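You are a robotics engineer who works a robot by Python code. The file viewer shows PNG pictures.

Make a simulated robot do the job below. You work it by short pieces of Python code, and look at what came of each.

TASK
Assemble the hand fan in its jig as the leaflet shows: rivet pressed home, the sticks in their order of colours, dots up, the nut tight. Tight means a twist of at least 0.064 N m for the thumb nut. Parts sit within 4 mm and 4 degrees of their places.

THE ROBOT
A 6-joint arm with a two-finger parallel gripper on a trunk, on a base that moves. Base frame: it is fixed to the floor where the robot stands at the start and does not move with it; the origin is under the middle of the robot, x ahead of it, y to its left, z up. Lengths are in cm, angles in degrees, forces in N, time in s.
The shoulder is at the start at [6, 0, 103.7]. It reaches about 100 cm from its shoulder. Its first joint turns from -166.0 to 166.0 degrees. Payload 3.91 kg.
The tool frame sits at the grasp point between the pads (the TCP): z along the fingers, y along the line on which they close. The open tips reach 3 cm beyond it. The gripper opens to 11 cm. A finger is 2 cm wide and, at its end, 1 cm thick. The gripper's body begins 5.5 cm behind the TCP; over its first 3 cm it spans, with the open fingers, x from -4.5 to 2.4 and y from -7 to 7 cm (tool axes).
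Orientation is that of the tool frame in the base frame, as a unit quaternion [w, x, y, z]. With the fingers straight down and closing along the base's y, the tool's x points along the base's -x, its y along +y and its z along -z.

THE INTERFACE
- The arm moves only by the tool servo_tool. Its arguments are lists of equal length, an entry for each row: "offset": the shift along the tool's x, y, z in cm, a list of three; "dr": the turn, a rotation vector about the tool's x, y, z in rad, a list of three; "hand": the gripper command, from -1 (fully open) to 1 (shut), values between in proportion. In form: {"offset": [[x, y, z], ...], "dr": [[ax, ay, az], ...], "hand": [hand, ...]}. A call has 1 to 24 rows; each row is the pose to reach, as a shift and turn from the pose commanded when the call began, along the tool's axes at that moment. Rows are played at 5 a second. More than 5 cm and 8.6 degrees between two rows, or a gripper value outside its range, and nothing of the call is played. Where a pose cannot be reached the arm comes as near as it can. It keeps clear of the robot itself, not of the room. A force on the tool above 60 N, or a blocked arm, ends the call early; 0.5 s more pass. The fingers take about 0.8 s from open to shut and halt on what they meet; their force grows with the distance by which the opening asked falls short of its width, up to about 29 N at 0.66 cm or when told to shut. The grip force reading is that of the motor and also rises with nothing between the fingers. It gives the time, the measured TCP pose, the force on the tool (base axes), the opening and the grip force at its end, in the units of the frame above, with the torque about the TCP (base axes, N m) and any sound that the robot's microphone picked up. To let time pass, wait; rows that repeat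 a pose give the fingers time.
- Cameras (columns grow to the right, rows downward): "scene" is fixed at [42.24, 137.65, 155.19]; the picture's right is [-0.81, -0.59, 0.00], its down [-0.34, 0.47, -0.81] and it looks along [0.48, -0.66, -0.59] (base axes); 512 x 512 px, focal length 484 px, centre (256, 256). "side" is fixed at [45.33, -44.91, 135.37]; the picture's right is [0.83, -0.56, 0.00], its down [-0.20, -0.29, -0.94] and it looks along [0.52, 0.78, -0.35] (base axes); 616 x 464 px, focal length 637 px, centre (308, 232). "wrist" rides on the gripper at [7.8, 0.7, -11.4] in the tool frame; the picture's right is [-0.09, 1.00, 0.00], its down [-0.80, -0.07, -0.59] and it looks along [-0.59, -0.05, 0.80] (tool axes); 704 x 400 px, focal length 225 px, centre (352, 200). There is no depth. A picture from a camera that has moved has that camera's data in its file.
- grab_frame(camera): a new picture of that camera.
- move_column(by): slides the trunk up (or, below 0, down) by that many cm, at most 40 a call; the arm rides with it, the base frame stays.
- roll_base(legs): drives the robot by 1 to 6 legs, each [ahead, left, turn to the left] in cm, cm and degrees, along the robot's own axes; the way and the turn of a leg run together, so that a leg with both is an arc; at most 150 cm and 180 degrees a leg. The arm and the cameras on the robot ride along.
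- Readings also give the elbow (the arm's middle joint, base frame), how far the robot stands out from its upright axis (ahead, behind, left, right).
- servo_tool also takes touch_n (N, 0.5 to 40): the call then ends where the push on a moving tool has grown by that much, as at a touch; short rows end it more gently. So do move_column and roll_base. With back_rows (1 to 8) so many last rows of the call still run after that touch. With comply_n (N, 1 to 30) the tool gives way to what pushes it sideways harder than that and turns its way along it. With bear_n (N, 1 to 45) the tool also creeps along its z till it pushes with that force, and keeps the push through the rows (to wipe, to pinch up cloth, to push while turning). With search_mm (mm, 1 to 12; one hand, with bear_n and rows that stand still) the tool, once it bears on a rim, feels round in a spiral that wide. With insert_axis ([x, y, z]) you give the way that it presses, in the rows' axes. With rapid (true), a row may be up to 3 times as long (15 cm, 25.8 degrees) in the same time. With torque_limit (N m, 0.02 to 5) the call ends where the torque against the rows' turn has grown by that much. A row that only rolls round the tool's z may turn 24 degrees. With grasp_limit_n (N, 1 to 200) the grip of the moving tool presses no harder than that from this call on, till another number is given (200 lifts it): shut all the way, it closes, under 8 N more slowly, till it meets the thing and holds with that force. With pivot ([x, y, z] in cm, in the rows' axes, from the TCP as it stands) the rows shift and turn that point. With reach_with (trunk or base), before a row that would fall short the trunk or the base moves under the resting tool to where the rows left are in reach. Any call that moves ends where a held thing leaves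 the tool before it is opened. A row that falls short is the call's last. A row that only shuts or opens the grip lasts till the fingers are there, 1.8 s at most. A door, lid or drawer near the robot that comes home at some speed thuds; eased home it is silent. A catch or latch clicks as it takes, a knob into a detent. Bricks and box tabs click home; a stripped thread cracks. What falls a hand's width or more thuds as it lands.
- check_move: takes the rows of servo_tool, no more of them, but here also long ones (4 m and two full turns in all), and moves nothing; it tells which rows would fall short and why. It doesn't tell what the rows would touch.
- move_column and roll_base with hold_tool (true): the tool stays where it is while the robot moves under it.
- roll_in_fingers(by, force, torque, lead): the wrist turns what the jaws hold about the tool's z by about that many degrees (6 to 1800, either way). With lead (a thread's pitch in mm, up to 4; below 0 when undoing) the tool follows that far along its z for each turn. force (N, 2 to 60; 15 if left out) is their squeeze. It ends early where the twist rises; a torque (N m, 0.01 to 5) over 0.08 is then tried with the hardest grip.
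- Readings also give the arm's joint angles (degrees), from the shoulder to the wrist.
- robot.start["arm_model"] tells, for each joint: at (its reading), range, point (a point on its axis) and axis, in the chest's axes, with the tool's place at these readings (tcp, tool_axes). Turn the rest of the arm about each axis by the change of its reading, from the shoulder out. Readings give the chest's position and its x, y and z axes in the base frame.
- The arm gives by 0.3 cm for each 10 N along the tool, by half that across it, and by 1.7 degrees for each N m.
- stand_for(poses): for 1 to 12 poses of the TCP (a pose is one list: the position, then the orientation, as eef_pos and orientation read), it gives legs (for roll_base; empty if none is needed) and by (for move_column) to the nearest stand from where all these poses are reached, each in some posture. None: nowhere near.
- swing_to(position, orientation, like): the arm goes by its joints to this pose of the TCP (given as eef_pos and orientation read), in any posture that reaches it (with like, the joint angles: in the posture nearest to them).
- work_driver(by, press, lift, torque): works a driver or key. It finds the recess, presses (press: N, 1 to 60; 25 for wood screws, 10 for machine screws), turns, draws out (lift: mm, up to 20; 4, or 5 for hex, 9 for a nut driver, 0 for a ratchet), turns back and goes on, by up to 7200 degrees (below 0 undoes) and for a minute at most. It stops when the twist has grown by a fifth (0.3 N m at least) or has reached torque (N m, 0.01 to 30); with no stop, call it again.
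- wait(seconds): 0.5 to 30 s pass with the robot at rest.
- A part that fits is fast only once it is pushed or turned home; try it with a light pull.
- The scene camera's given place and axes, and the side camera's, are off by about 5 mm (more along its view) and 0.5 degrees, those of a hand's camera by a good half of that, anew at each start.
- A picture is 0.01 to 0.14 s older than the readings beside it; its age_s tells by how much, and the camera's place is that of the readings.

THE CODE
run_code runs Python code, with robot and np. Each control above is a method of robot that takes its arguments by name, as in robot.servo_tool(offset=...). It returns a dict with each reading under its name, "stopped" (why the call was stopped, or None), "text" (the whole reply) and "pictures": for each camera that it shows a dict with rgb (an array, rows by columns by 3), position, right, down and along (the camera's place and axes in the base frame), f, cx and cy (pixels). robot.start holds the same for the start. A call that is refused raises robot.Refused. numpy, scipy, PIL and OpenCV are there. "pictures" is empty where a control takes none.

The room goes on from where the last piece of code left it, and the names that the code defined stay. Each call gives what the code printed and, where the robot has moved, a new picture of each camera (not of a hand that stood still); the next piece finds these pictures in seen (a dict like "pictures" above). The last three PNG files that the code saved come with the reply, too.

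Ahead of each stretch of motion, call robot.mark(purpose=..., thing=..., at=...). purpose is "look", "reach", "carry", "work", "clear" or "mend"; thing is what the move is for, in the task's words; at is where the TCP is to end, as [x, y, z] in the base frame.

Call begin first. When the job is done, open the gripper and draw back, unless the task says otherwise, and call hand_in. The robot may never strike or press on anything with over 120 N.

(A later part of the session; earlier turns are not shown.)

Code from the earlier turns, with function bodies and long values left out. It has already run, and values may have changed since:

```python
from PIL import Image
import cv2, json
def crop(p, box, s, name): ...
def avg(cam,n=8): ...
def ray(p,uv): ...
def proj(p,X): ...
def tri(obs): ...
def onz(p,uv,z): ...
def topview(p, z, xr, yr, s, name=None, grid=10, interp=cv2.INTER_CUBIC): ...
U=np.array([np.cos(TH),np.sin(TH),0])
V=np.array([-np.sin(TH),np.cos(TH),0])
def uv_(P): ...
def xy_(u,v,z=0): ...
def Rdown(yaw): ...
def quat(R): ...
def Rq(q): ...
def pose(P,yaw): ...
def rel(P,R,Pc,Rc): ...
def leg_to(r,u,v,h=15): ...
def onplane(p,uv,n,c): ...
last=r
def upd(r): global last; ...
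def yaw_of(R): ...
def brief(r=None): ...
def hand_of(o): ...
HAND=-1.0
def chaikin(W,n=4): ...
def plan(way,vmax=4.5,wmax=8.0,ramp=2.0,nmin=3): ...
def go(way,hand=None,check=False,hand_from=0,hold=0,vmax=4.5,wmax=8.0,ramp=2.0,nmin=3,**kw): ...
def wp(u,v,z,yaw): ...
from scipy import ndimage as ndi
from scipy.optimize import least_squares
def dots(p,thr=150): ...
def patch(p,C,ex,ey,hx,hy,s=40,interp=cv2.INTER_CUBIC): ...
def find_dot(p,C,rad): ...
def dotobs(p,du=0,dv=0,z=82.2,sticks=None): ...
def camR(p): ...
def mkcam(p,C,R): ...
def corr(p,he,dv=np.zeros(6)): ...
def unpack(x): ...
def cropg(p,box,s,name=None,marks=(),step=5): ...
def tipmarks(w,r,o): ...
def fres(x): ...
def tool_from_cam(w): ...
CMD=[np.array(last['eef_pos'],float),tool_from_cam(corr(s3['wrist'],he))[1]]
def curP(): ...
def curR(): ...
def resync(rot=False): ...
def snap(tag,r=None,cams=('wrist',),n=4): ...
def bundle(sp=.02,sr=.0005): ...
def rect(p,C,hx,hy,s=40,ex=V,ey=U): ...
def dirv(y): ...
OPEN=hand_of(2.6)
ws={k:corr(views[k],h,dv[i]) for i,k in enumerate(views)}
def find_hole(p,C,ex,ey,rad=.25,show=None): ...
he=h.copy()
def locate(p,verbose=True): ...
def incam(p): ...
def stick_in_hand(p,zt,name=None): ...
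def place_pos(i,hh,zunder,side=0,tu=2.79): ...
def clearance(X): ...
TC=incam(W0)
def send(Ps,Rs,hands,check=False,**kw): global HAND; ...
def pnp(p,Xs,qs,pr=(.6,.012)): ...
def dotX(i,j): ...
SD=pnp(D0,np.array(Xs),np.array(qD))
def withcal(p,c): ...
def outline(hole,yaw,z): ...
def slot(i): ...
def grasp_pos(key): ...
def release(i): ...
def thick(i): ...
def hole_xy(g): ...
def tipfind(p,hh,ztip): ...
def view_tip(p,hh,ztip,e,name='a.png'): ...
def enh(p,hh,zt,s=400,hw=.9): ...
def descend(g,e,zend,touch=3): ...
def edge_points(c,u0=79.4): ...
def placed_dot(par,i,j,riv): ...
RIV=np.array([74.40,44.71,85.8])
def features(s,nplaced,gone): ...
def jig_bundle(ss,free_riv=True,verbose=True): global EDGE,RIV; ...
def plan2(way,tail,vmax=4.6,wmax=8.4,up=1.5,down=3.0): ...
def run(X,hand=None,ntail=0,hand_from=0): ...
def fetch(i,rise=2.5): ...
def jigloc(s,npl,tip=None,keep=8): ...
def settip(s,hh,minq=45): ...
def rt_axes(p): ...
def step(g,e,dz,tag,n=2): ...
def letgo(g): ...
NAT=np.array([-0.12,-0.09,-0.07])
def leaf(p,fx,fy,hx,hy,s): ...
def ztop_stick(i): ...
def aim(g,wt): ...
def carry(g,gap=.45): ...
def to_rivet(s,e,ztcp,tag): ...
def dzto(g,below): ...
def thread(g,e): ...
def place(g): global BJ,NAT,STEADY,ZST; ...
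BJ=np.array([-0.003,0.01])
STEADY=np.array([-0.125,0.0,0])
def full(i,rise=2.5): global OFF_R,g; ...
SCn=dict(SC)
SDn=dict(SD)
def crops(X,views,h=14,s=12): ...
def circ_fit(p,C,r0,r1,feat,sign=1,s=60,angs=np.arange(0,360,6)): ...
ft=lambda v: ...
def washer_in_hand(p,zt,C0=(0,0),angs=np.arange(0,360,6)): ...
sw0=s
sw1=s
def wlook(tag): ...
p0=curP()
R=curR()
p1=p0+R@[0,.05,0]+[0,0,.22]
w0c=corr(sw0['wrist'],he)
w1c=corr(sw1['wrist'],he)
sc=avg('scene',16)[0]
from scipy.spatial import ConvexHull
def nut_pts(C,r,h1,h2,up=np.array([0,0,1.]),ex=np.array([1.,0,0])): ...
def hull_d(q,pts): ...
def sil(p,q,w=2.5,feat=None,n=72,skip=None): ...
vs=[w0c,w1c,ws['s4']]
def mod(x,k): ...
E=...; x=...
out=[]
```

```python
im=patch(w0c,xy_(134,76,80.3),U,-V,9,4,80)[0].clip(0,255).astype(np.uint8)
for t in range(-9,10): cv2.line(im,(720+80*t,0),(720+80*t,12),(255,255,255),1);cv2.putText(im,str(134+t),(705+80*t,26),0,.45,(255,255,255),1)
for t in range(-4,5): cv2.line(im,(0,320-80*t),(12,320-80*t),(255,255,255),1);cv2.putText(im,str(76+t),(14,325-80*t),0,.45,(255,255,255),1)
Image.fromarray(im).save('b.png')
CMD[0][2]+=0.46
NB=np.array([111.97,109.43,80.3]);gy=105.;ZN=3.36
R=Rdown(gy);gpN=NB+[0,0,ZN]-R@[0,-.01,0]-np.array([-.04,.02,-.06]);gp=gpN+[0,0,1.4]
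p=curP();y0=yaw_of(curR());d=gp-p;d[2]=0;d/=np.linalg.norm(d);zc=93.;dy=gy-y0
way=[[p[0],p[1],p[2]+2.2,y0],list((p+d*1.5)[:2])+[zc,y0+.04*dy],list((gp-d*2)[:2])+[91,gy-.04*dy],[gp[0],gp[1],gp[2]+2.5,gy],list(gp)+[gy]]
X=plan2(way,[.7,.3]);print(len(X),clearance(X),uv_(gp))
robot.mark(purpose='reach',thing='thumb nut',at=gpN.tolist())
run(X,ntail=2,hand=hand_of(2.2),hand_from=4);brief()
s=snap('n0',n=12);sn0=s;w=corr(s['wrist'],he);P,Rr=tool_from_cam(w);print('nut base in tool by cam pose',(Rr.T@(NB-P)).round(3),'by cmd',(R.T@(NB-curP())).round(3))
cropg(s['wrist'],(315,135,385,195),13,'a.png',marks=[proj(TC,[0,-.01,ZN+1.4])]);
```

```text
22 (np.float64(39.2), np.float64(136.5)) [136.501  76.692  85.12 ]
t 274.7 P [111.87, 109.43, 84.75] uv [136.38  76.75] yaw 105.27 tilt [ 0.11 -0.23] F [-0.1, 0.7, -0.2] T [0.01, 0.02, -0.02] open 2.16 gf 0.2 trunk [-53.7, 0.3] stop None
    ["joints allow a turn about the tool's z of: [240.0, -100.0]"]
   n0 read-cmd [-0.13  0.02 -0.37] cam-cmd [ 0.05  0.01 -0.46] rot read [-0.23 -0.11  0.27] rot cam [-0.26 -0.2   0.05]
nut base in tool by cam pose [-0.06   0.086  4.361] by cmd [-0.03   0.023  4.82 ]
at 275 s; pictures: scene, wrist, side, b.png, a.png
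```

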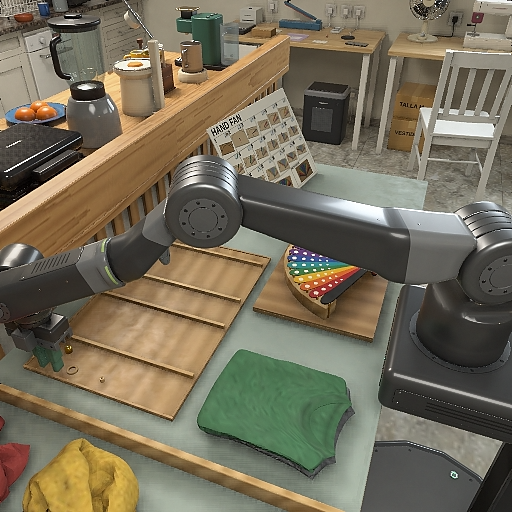

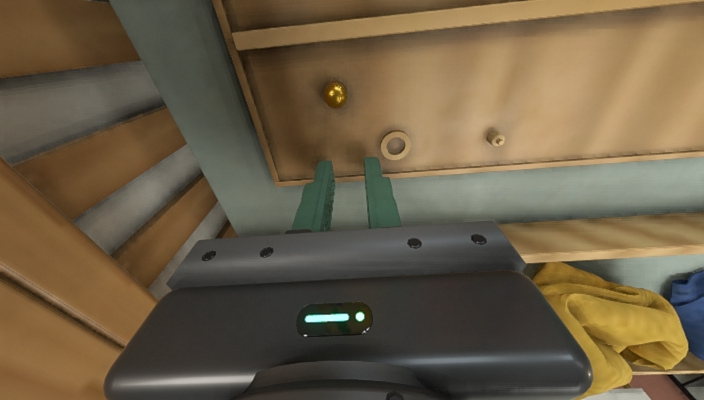

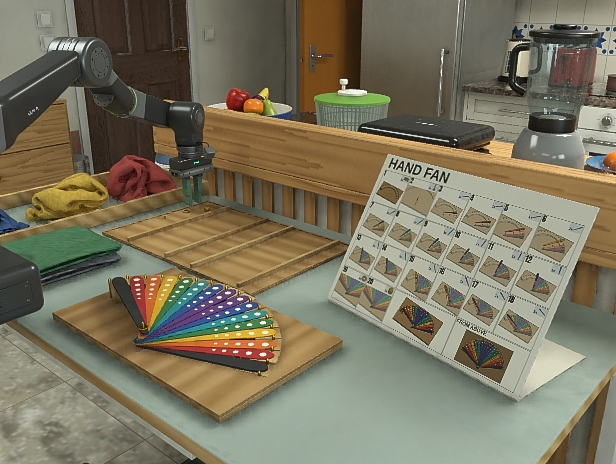

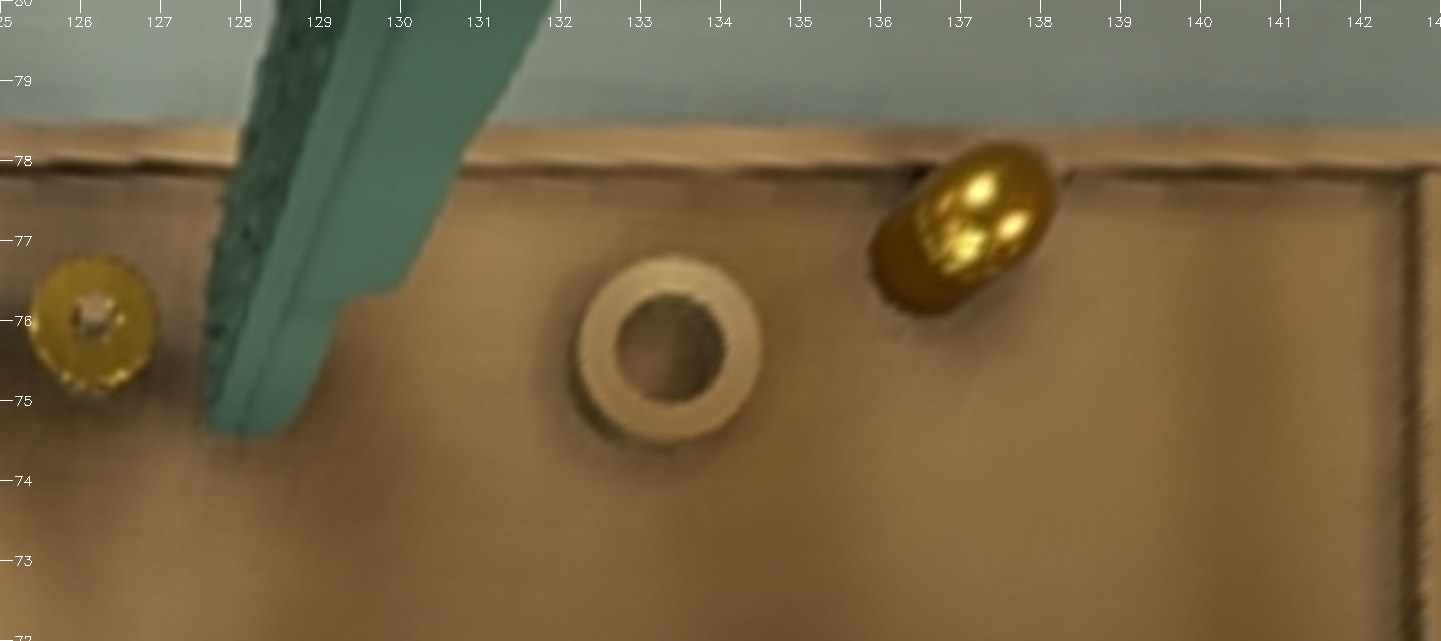

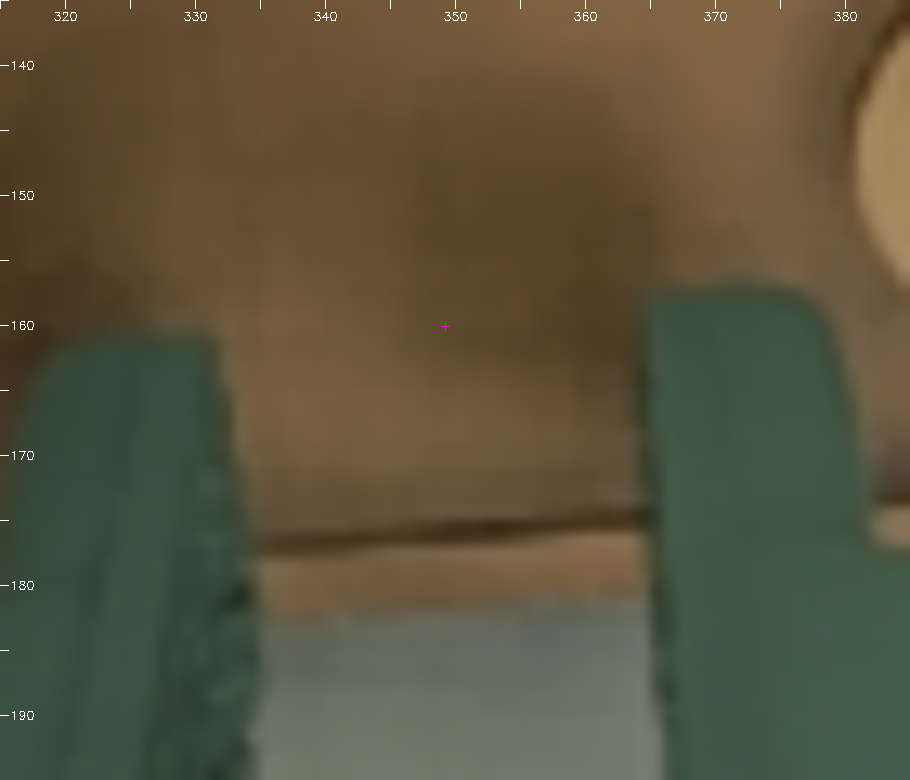

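```python
print(last['text'])
print(X.round(2))
p2,r2=avg('wrist',12);print(r2['time_s'] if 'time_s' in r2 else r2['text'])
sc=avg('scene',12)[0];SCn['rgb']=sc['rgb'];sd=avg('side',12)[0];SDn['rgb']=sd['rgb']
a=cropg(sn0['wrist'],(314,75,354,115),15);b=cropg(p2,(314,75,354,115),15)
Image.fromarray(np.hstack([a,b])).save('a.png')
a=cropg(SCn,(50,330,90,370),17);b=cropg(SDn,(185,188,225,228),17)
Image.fromarray(np.hstack([a,b])).save('b.png')
print(uv_(onz(corr(p2,he),(334,95),81.)))
```

```text
time_s: 274.7
eef_pos: [111.87, 109.43, 84.75]
orientation: [0.001, 0.795, -0.607, 0.002]
force: [-0.1, 0.7, -0.2]
ft_torque: [0.01, 0.02, -0.02]
opening: 2.16
grip_force: 0.2
joint angles: [-22.8, 83.7, 0.0, 25.3, -0.3, 70.9, -67.0]
elbow: [82.08, 94.13, 122.09]
joints allow a turn about the tool's z of: [240.0, -100.0]
trunk travel left (down, up): [-53.7, 0.3]
robot x, y, heading: [43.26, 66.65, 15.5]
stands out: [83.2, 28.0, 34.0, 28.0]
chest position: [43.29, 66.83, 112.22]
chest axes: [[0.9642, 0.2653, -0.0022], [-0.2653, 0.9642, -0.001], [0.0018, 0.0016, 1.0]]
[[ 74.37  44.63  89.76  95.  ]
 [ 75.27  46.18  92.16  95.37]
 [ 77.49  49.99  92.41  95.97]
 [ 79.7   53.81  92.46  96.55]
 [ 81.92  57.63  92.45  97.13]
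 [ 84.14  61.45  92.4   97.7 ]
 [ 86.36  65.27  92.32  98.28]
 [ 88.58  69.08  92.23  98.85]
 [ 90.8   72.9   92.12  99.42]
 [ 93.01  76.72  92.    99.99]
 [ 95.23  80.54  91.87 100.56]
 [ 97.45  84.35  91.73 101.13]
 [ 99.66  88.17  91.56 101.7 ]
 [101.88  91.99  91.37 102.27]
 [104.1   95.8   91.15 102.84]
 [106.31  99.61  90.88 103.42]
 [108.52 103.42  90.51 103.99]
 [110.72 107.2   89.91 104.58]
 [111.83 109.11  88.   104.93]
 [112.   109.4   86.12 105.  ]
 [112.   109.41  85.42 105.  ]
 [112.   109.41  85.12 105.  ]]
taken
[137.021  71.598  81.   ]
at 275 s; pictures: a.png, b.png
```

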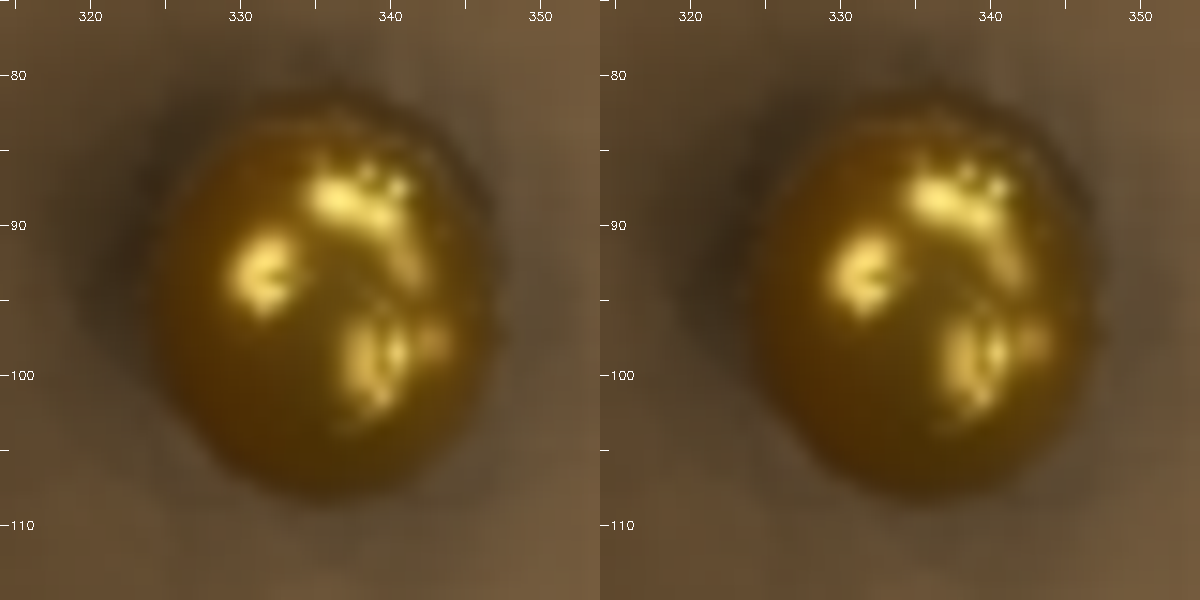

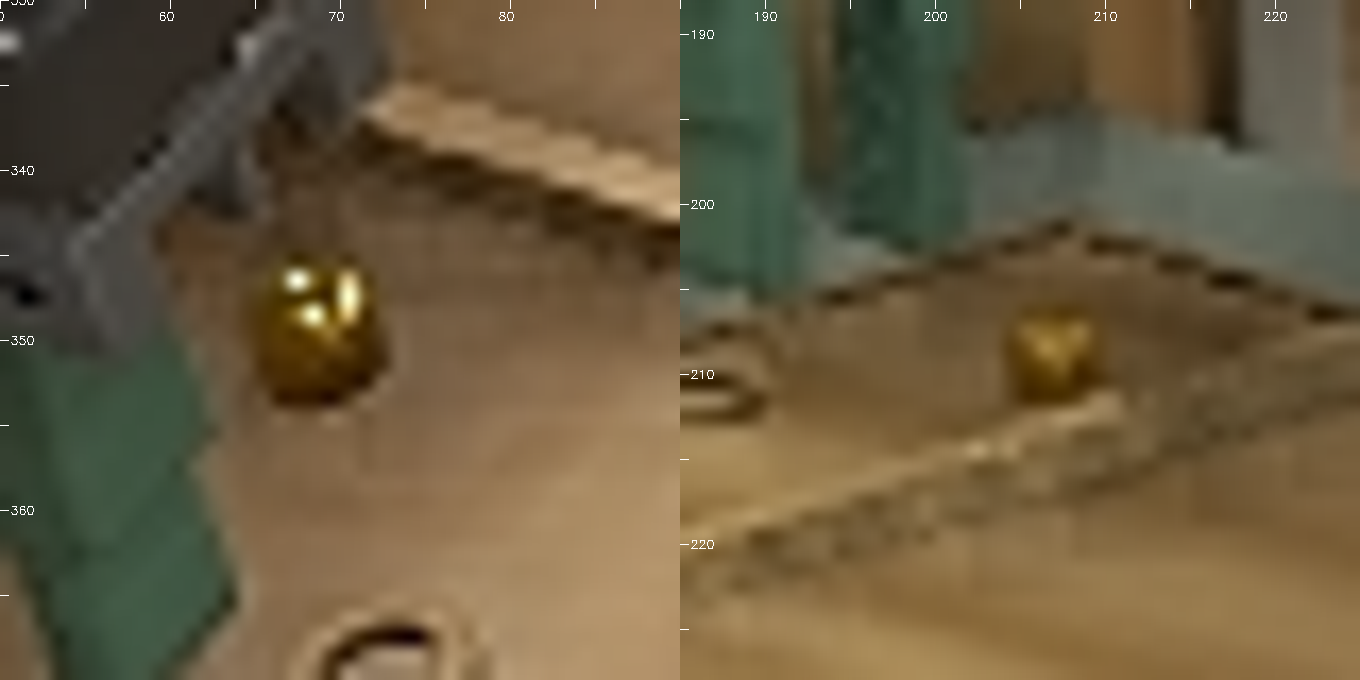

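```python
CMD[0][2]-=0.46
n0c=corr(p2,he)
x=np.r_[onz(n0c,(335.3,95),81.)[:2],.7]
def modn(x,p): return proj(p,nut_pts(np.r_[x[:2],80.3],x[2],.92,.53))
for it in range(3):
    E=sil(n0c,modn(x,n0c),w=[4,2.5,2][it])
    so=least_squares(lambda x:hull_d(modn(x,n0c),E)/.2,x,loss='soft_l1');x=so.x;print(x.round(3),np.median(np.abs(so.fun)).round(2),len(E))
NB=np.r_[x[:2],80.3];print(uv_(NB))
out=[]
for p in (n0c,SCn,SDn):
    q=modn(x,p);c=q.mean(0).astype(int);h=18 if p is n0c else 9;sca=14 if p is n0c else 28;b=(c[0]-h,c[1]-h,c[0]+h,c[1]+h);im=cropg(p,b,sca)
    hq=q[ConvexHull(q).vertices];cv2.polylines(im,[((hq-b[:2])*sca).astype(np.int32)],True,(0,255,255),1);out.append(im)
Image.fromarray(np.hstack(out)).save('a.png')
P,Rr=tool_from_cam(n0c);print('nut in tool',Rr.T@(NB-P),'cam-cmd',P-curP())
```

```text
[113.694 104.638   0.707] 1.19 72
[113.698 104.633   0.71 ] 0.92 72
[113.698 104.631   0.711] 0.88 72
[136.904  71.639  80.3  ]
nut in tool [ 5.022 -0.336  4.39 ] cam-cmd [0.053 0.007 0.002]
at 275 s; pictures: a.png
```

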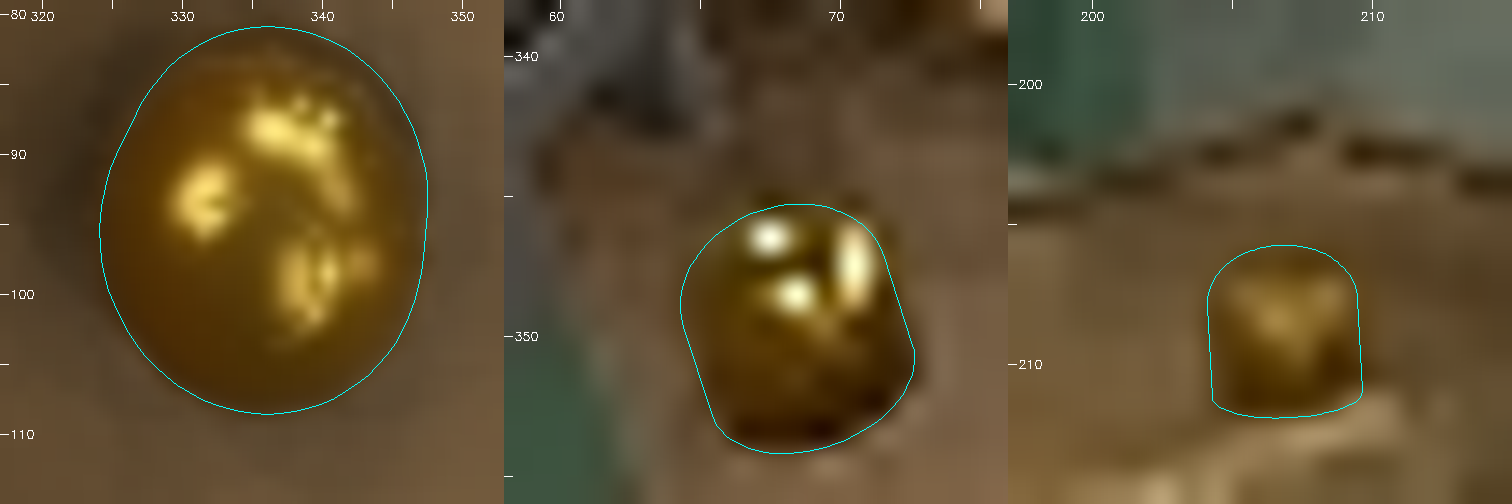

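```python
P,Rr=tool_from_cam(n0c);R=curR();p0=curP()
tgt=NB+[0,0,ZN]-R@[0,-.01,0]-np.array([.03,.01,-.03]);print(tgt-p0)
robot.mark(purpose='reach',thing='thumb nut',at=tgt.tolist())
zt_=p0[2]+1.3
way=[[p0[0]+.15*(tgt[0]-p0[0]),p0[1]+.15*(tgt[1]-p0[1]),zt_,105],[tgt[0],tgt[1],zt_,105],[tgt[0],tgt[1],tgt[2]+1.0,105],list(tgt)+[105]]
X=plan2(way,[.45,.3,.15],vmax=1.3,up=1.5,down=2);print(X.round(2))
run(X,hand=hand_of(2.9));brief()
s=snap('n1',n=14);sn1=s;w=corr(s['wrist'],he);P,Rr=tool_from_cam(w);print('nut base in tool by cam pose',(Rr.T@(NB-P)).round(3),'by cmd',(R.T@(NB-curP())).round(3))
def nut_in_hand(p,zb,x0=(0,0),skip=None,feat=None,name='a.png',w=(3,2,1.5)):
    c=incam(p);x=np.r_[x0,.7]
    md=lambda x:proj(c,nut_pts(np.r_[x[:2],zb],x[2],.92,.53,up=np.array([0,0,-1.])))
    for ww in w:
        E=sil(c,md(x),w=ww,skip=skip,feat=feat)
        so=least_squares(lambda x:np.r_[hull_d(md(x),E)/.2,(x[2]-.705)/.02],x,loss='soft_l1');x=so.x
    print('   nut in hand',x.round(3),'zb',zb,'res',np.median(np.abs(so.fun)).round(2),len(E))
    q=md(x);b=(325,152,373,198);im=cropg(c,b,18,marks=E);hq=q[ConvexHull(q).vertices];cv2.polylines(im,[((hq-b[:2])*18).astype(np.int32)],True,(0,255,255),1)
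    Image.fromarray(im).save(name);return x
xn=nut_in_hand(s['wrist'],3.36)
```

```text
[ 1.658 -4.789 -0.97 ]
[[112.05 109.25  84.94 105.  ]
 [112.24 108.72  85.6  105.  ]
 [112.6  107.68  85.91 105.  ]
 [112.97 106.6   85.96 105.  ]
 [113.35 105.51  85.89 105.  ]
 [113.66 104.62  85.36 105.  ]
 [113.66 104.62  84.59 105.  ]
 [113.66 104.62  84.14 105.  ]
 [113.66 104.62  83.84 105.  ]
 [113.66 104.62  83.69 105.  ]]
t 277.0 P [113.47, 104.72, 83.7] uv [136.71  71.78] yaw 105.27 tilt [ 0.11 -0.23] F [-0.4, 0.8, 0.3] T [0.0, -0.01, 0.0] open 2.85 gf 0.0 trunk [-53.7, 0.3] stop None
    ["joints allow a turn about the tool's z of: [240.0, -100.0]"]
   n1 read-cmd [-0.19  0.1   0.01] cam-cmd [-0.12 -0.01 -0.14] rot read [-0.23 -0.11  0.27] rot cam [-0.47 -0.04  0.07]
nut base in tool by cam pose [-0.004 -0.162  3.247] by cmd [-0.002 -0.042  3.39 ]
   nut in hand [ 0.    -0.155  0.697] zb 3.36 res 0.84 72
at 277 s; pictures: scene, wrist, side, a.png
```

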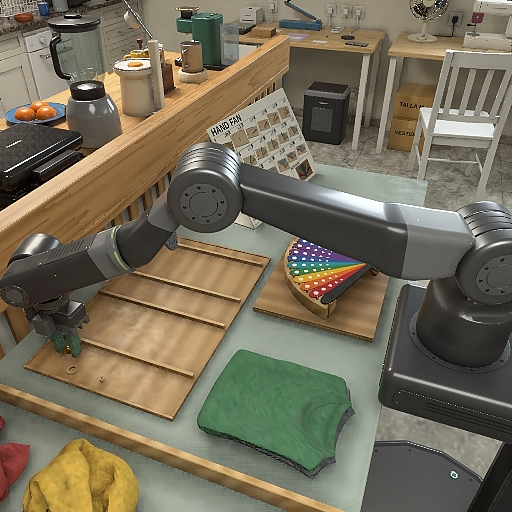

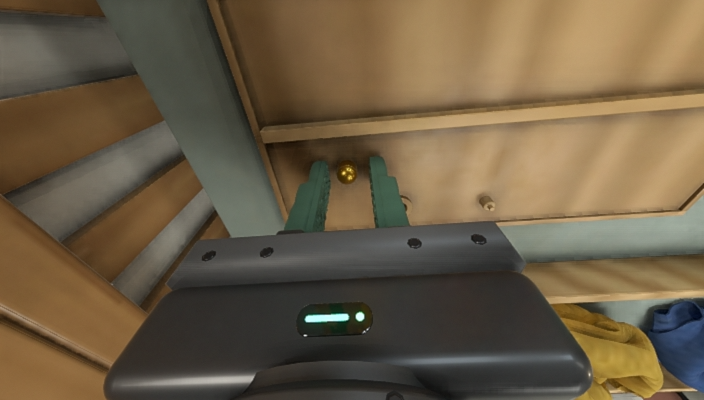

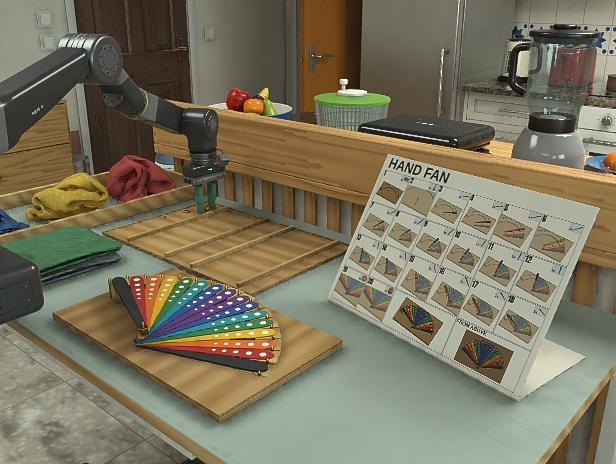

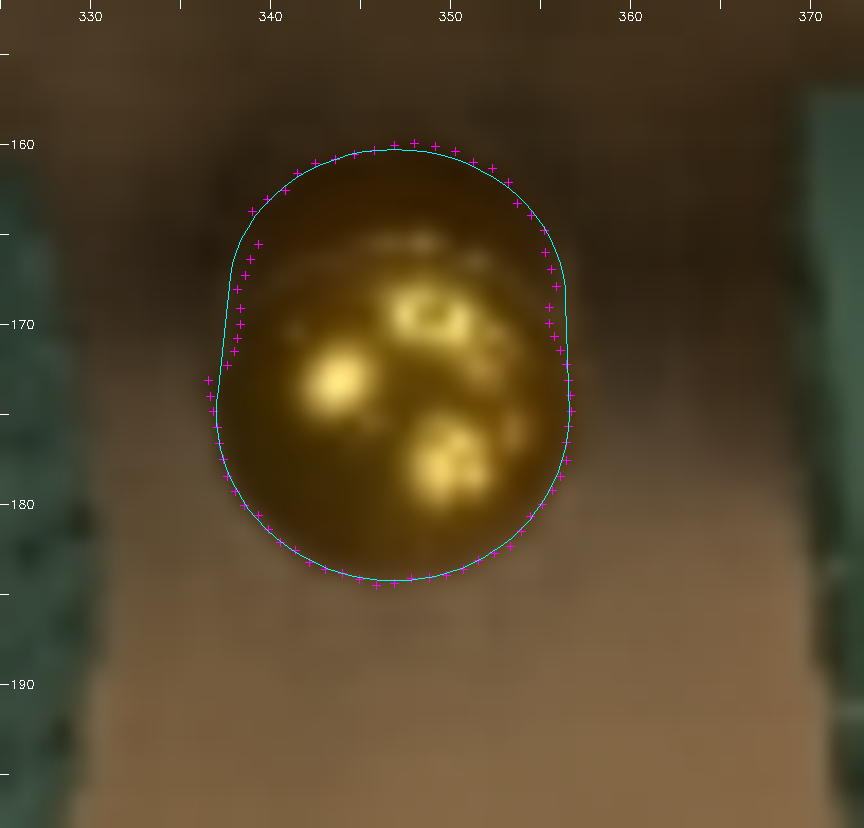

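```python
send([curP()],[curR()],[1],grasp_limit_n=7.5);brief()
s=snap('n2',n=14);sn2=s
sk=lambda q:abs(q[0]-348.8)>7.0
xn=nut_in_hand(s['wrist'],3.32,(0,-.01),skip=sk)
w=corr(s['wrist'],he);P,Rr=tool_from_cam(w);print('nut base in tool by cam pose',(Rr.T@(NB-P)).round(3))
```

```text
t 278.5 P [113.5, 104.72, 83.73] uv [136.74  71.78] yaw 105.21 tilt [-0.07 -0.09] F [0.2, 0.9, 0.7] T [-0.05, 0.0, -0.03] open 1.39 gf 7.6 trunk [-53.7, 0.3] stop None
    ['mean force: [-0.09, -0.11, 0.28]', "joints allow a turn about the tool's z of: [240.0, -100.0]"]
   n2 read-cmd [-0.16  0.1   0.04] cam-cmd [-0.06  0.1  -0.19] rot read [-0.09  0.07  0.21] rot cam [-0.15  0.06  0.1 ]
   nut in hand [ 0.048 -0.01   0.694] zb 3.32 res 0.45 30
nut base in tool by cam pose [ 0.102 -0.083  3.204]
at 279 s; pictures: scene, wrist, side, a.png
```

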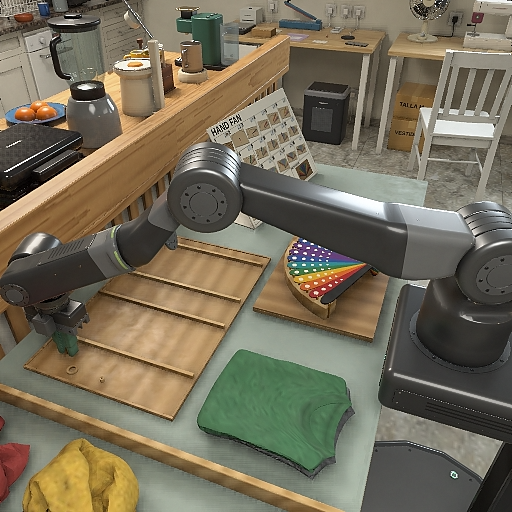

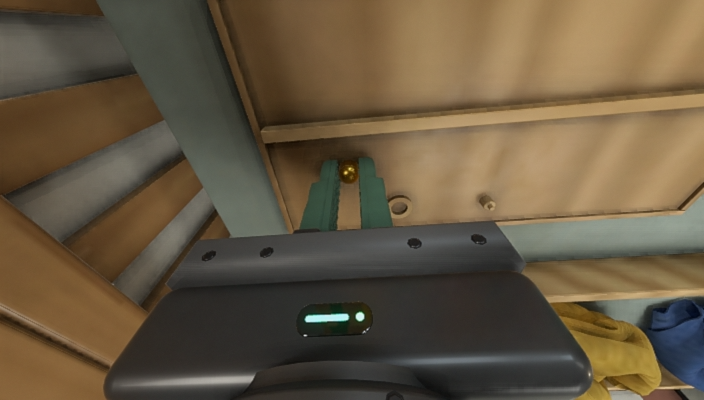

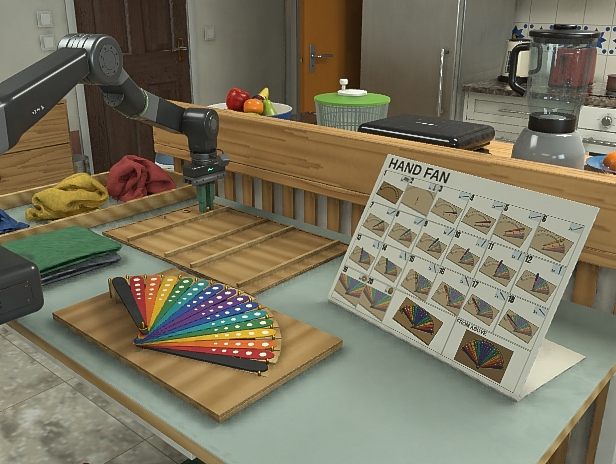

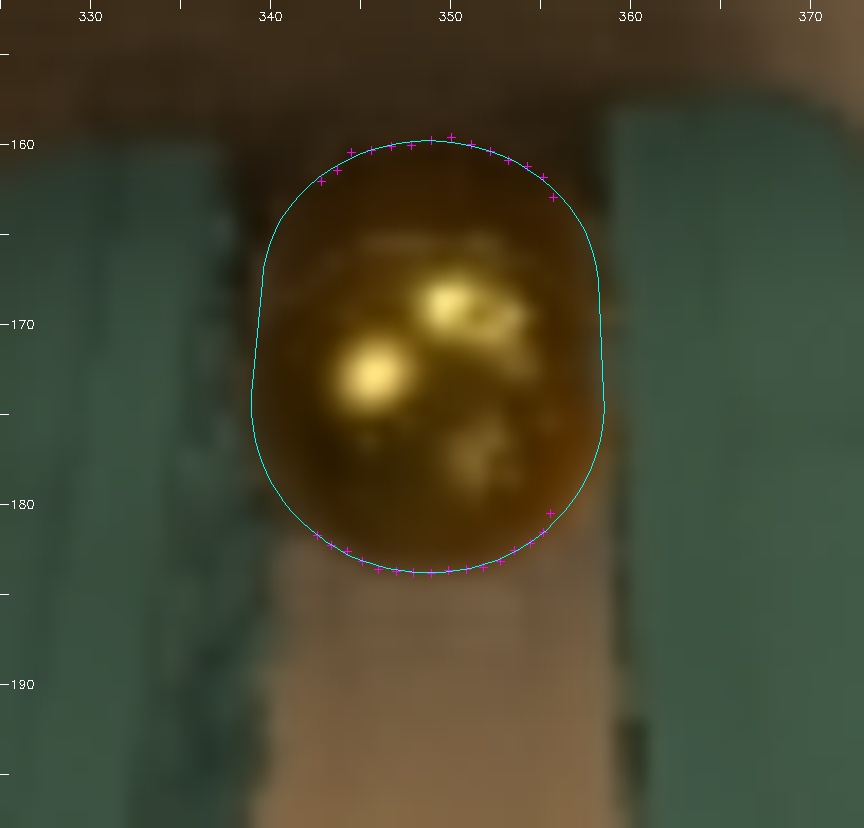

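```python
zb=3.27;hn=np.array([.075,-.01]);y1=95.
R=Rdown(y1);hp=RIV+R@np.r_[BJ-hn,0];hp[2]=RIV[2]+zb+.5
robot.mark(purpose='carry',thing='thumb nut',at=[float(hp[0]),float(hp[1]),float(hp[2]-.75)])
hp=hp-STEADY-[0,0,NAT[2]]
p=curP();y0=yaw_of(curR());d=hp-p;d[2]=0;d/=np.linalg.norm(d);dy=y1-y0
way=[[p[0],p[1],p[2]+3,y0],list((p+d*1.5)[:2])+[91,y0+.03*dy],list((hp-d*3)[:2])+[93.6,y1-.05*dy],[hp[0],hp[1],hp[2]+2.8,y1],list(hp)+[y1]]
X=plan2(way,[.6,.35,.18],down=4.);cl=clearance(X);print('   rows',len(X),'clear',cl);assert cl[0]>2.5 and cl[1]<146 and len(X)<=24
Rs=[Rdown(y) for y in X[:,3]];print(send(X[:,:3],Rs,[1]*len(X),check=True))
send(X[:,:3],Rs,[1]*len(X),grasp_limit_n=15);brief()
def nlook(tag,fit=True):
    s=snap(tag,cams=('wrist','side'),n=12);jigloc(s,16)
    print('   e',(s['riv_tool'][:2]-hn).round(3),'tip below nut base %.2f'%(s['riv_tool'][2]-zb))
    N=nut_pts(np.r_[hn,zb],.7,.92,.53,up=np.array([0,0,-1.]))
    b=(329,152,369,192);a=cropg(s['wrist'],b,20,marks=[proj(TC,s['riv_tool'])]);q=proj(TC,N);cv2.polylines(a,[((q[ConvexHull(q).vertices]-b[:2])*20).astype(np.int32)],True,(0,255,255),1)
    P,Rr=s['true'];sdn=dict(SD);sdn['rgb']=s['side']['rgb']
    b=(125,300,165,340);c=cropg(sdn,b,20,marks=proj(SD,[RIV]));q=proj(SD,P+N@Rr.T);cv2.polylines(c,[((q[ConvexHull(q).vertices]-b[:2])*20).astype(np.int32)],True,(0,255,255),1)
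    im=np.hstack([a,c]);Image.fromarray((np.clip(im/220,0,1)**.7*255).astype(np.uint8)).save('a.png');return s
s=nlook('nh');snh=s
```

```text
rows 23 clear (np.float64(38.9), np.float64(136.9))
every row is in reach
t 284.2 P [74.38, 44.78, 89.72] uv [83.44 24.  ] yaw 94.94 tilt [ 0.25 -0.07] F [-0.3, -0.2, -0.2] T [-0.02, 0.0, 0.02] open 1.36 gf 14.0 trunk [-53.7, 0.3] stop None
    ["joints allow a turn about the tool's z of: [300.0, -40.0]"]
   nh read-cmd [ 0.01 -0.01  0.13] cam-cmd [ 0.02  0.11 -0.08] rot read [-0.07 -0.25 -0.06] rot cam [-0.13 -0.26 -0.19]
   jig nh n 0 20 43 true-cmd [-0.   -0.12 -0.13] rot [-0.17 -0.18 -0.22] rivet in tool [0.02  0.055 3.759]
   e [-0.055  0.065] tip below nut base 0.49
at 284 s; pictures: scene, wrist, side, a.png
```

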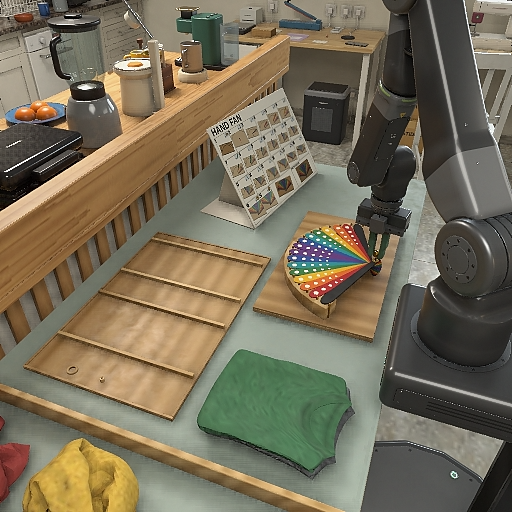

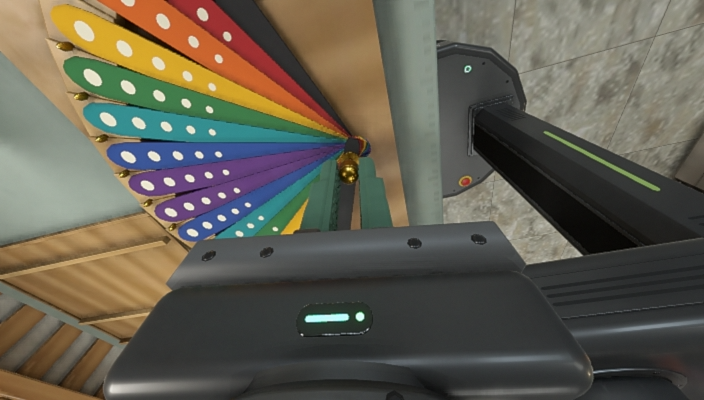

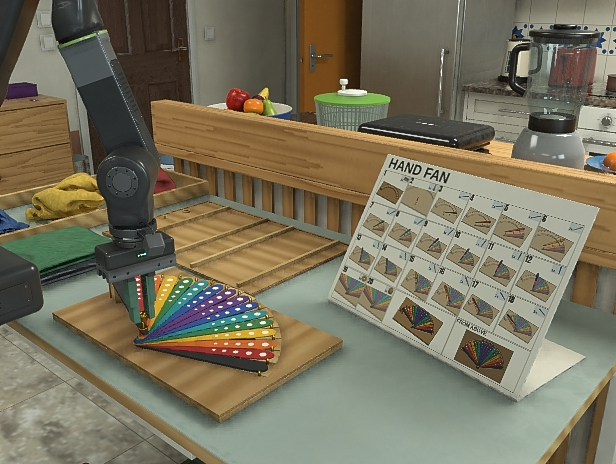

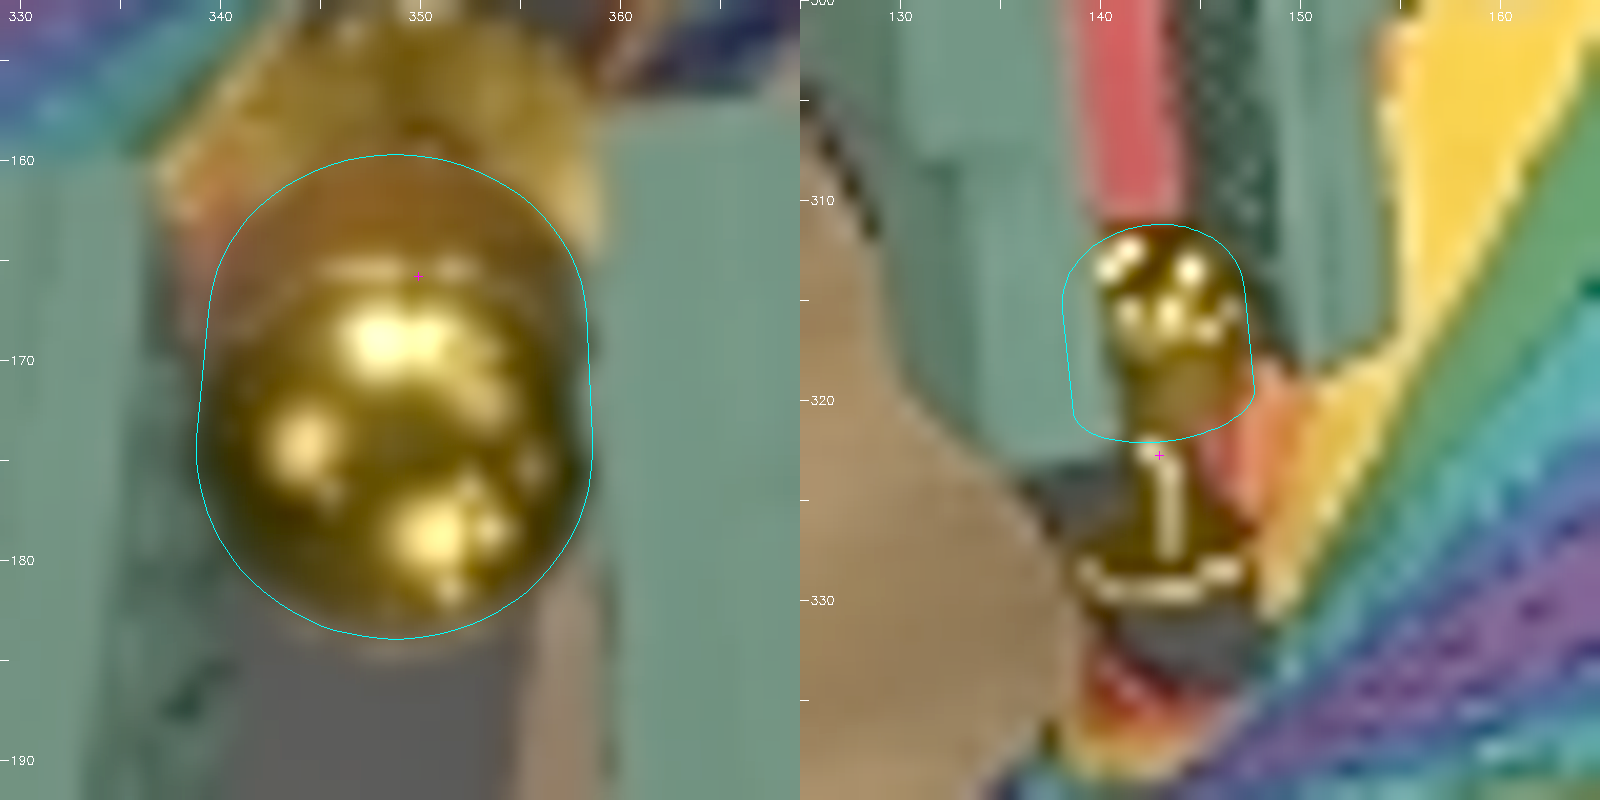

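```python
hn=np.array([.08,-.01]);STEADY=np.array([-.06,-.10,0])
o=s['true'][0]-curP();e=s['riv_tool'][:2]-hn
c=e+BJ+.7*(curR().T@((o-STEADY)*[1,1,0]))[:2];print(e,c)
dz=s['riv_tool'][2]-zb-.03
p0=curP();R=curR();cc=R@np.r_[c,0]
send([p0+cc-[0,0,dz*.6],p0+cc-[0,0,dz]],[R]*2,[1,1]);brief()
s=nlook('nh2')
```

```text
[-0.06   0.065] [-0.053  0.012]
t 284.9 P [74.27, 44.7, 89.31] uv [83.31 23.95] yaw 94.94 tilt [ 0.25 -0.07] F [0.0, 0.2, 0.0] T [0.0, -0.01, 0.0] open 1.36 gf 13.4 trunk [-53.7, 0.3] stop None
    ["joints allow a turn about the tool's z of: [300.0, -40.0]"]
   nh2 read-cmd [-0.08 -0.14  0.17] cam-cmd [0.09 0.02 0.09] rot read [-0.07 -0.25 -0.06] rot cam [-0.06 -0.21 -0.19]
   jig nh2 n 0 19 43 true-cmd [ 0.01 -0.14 -0.  ] rot [-0.15 -0.19 -0.21] rivet in tool [0.046 0.048 3.425]
   e [-0.034  0.058] tip below nut base 0.16
at 285 s; pictures: scene, wrist, side, a.png
```

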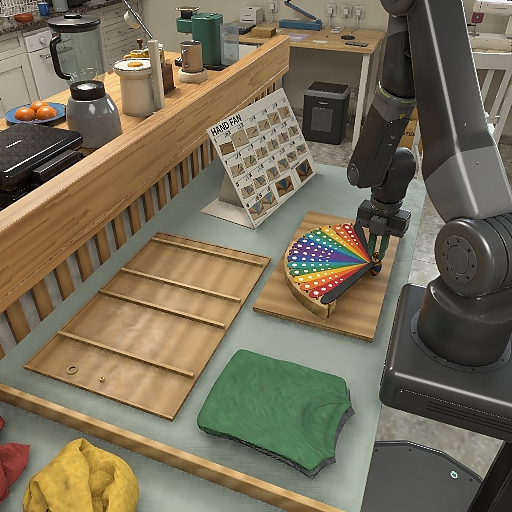

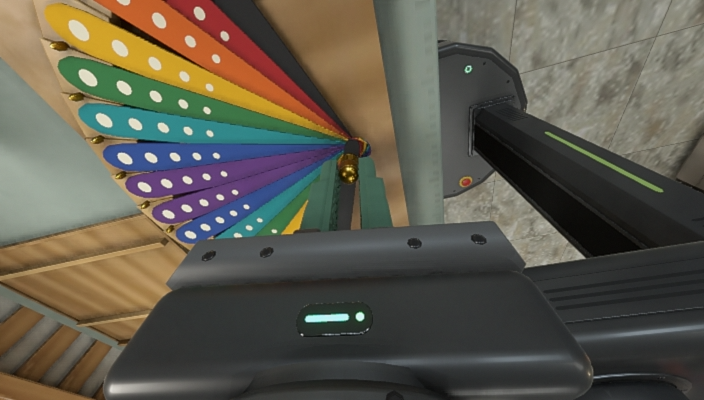

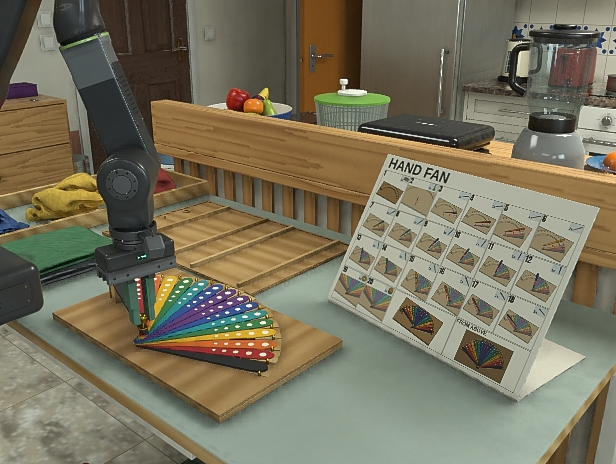

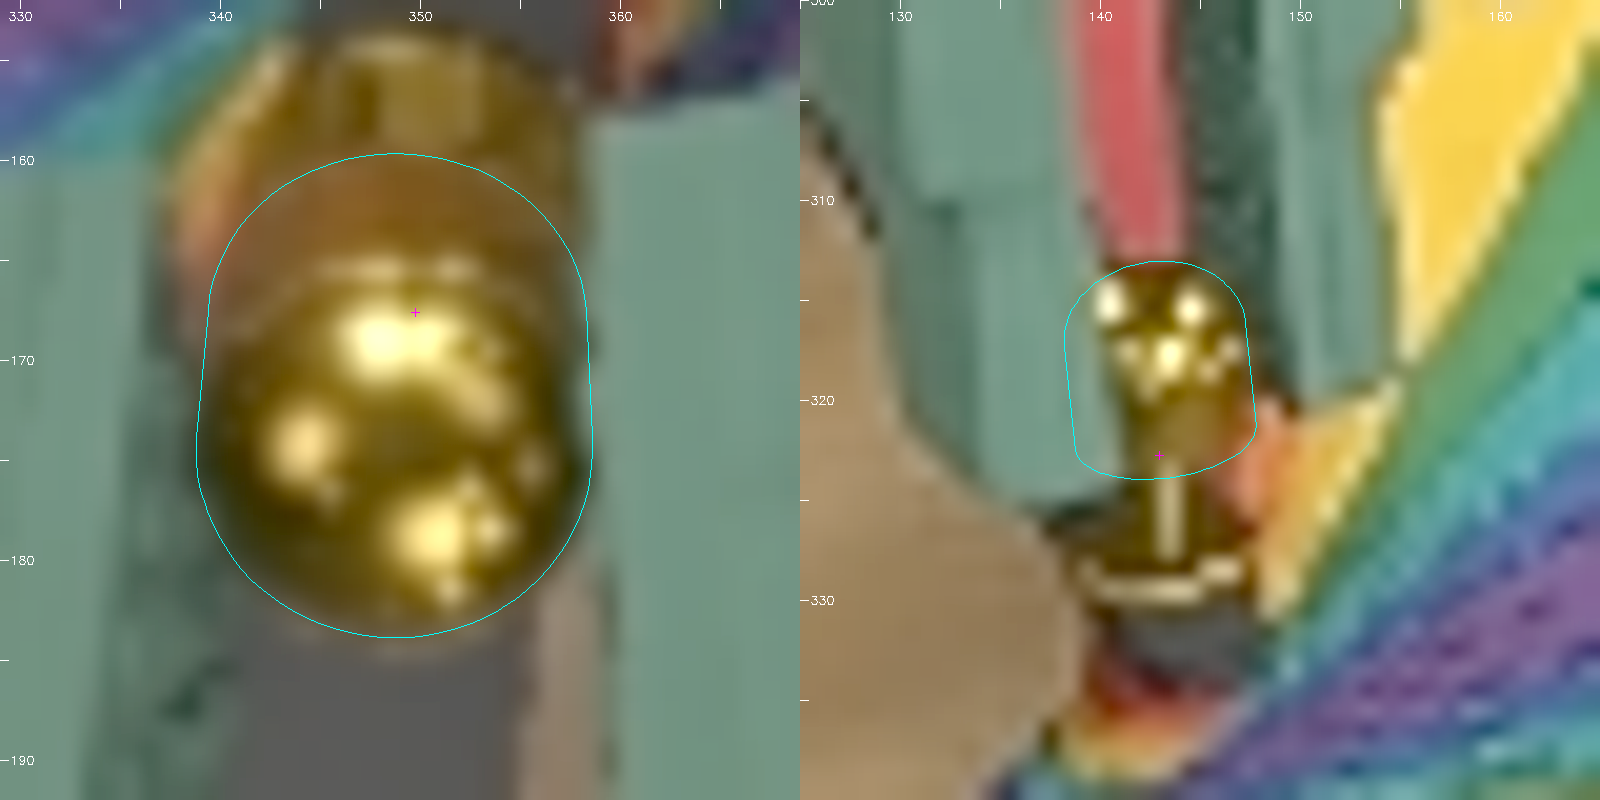

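```python
p0=curP();R=curR();cc=R@[-.025,.035,0]
Ps=[p0+cc-[0,0,.08*k] for k in range(1,13)]
send(Ps,[R]*12,[1]*12,touch_n=3);brief()
s=nlook('nh3')
```

```text
[z resynced]
t 286.6 P [74.36, 44.85, 88.96] uv [83.43 24.08] yaw 94.94 tilt [0.16 0.01] F [0.0, -0.1, -1.2] T [0.0, 0.03, 0.02] open 1.38 gf 14.0 trunk [-53.7, 0.3] stop stopped in row 6: the force on the tool changed by as much as was asked; the commanded pose now lies on the row's line, as far along as the tool got
    ["joints allow a turn about the tool's z of: [300.0, -40.0]", 'heard: pop', "stopped in row 6: the force on the tool changed by as much as was asked; the commanded pose now lies on the row's line, as far along as the tool got"]
   nh3 read-cmd [ 0.05 -0.02  0.17] cam-cmd [ 0.1  -0.09  0.02] rot read [ 0.01 -0.16 -0.06] rot cam [-0.04 -0.18 -0.13]
   jig nh3 n 0 19 42 true-cmd [ 0.01 -0.12 -0.07] rot [-0.11 -0.13 -0.2 ] rivet in tool [0.094 0.015 3.01 ]
   e [0.014 0.025] tip below nut base -0.26
at 287 s; pictures: scene, wrist, side, a.png
```

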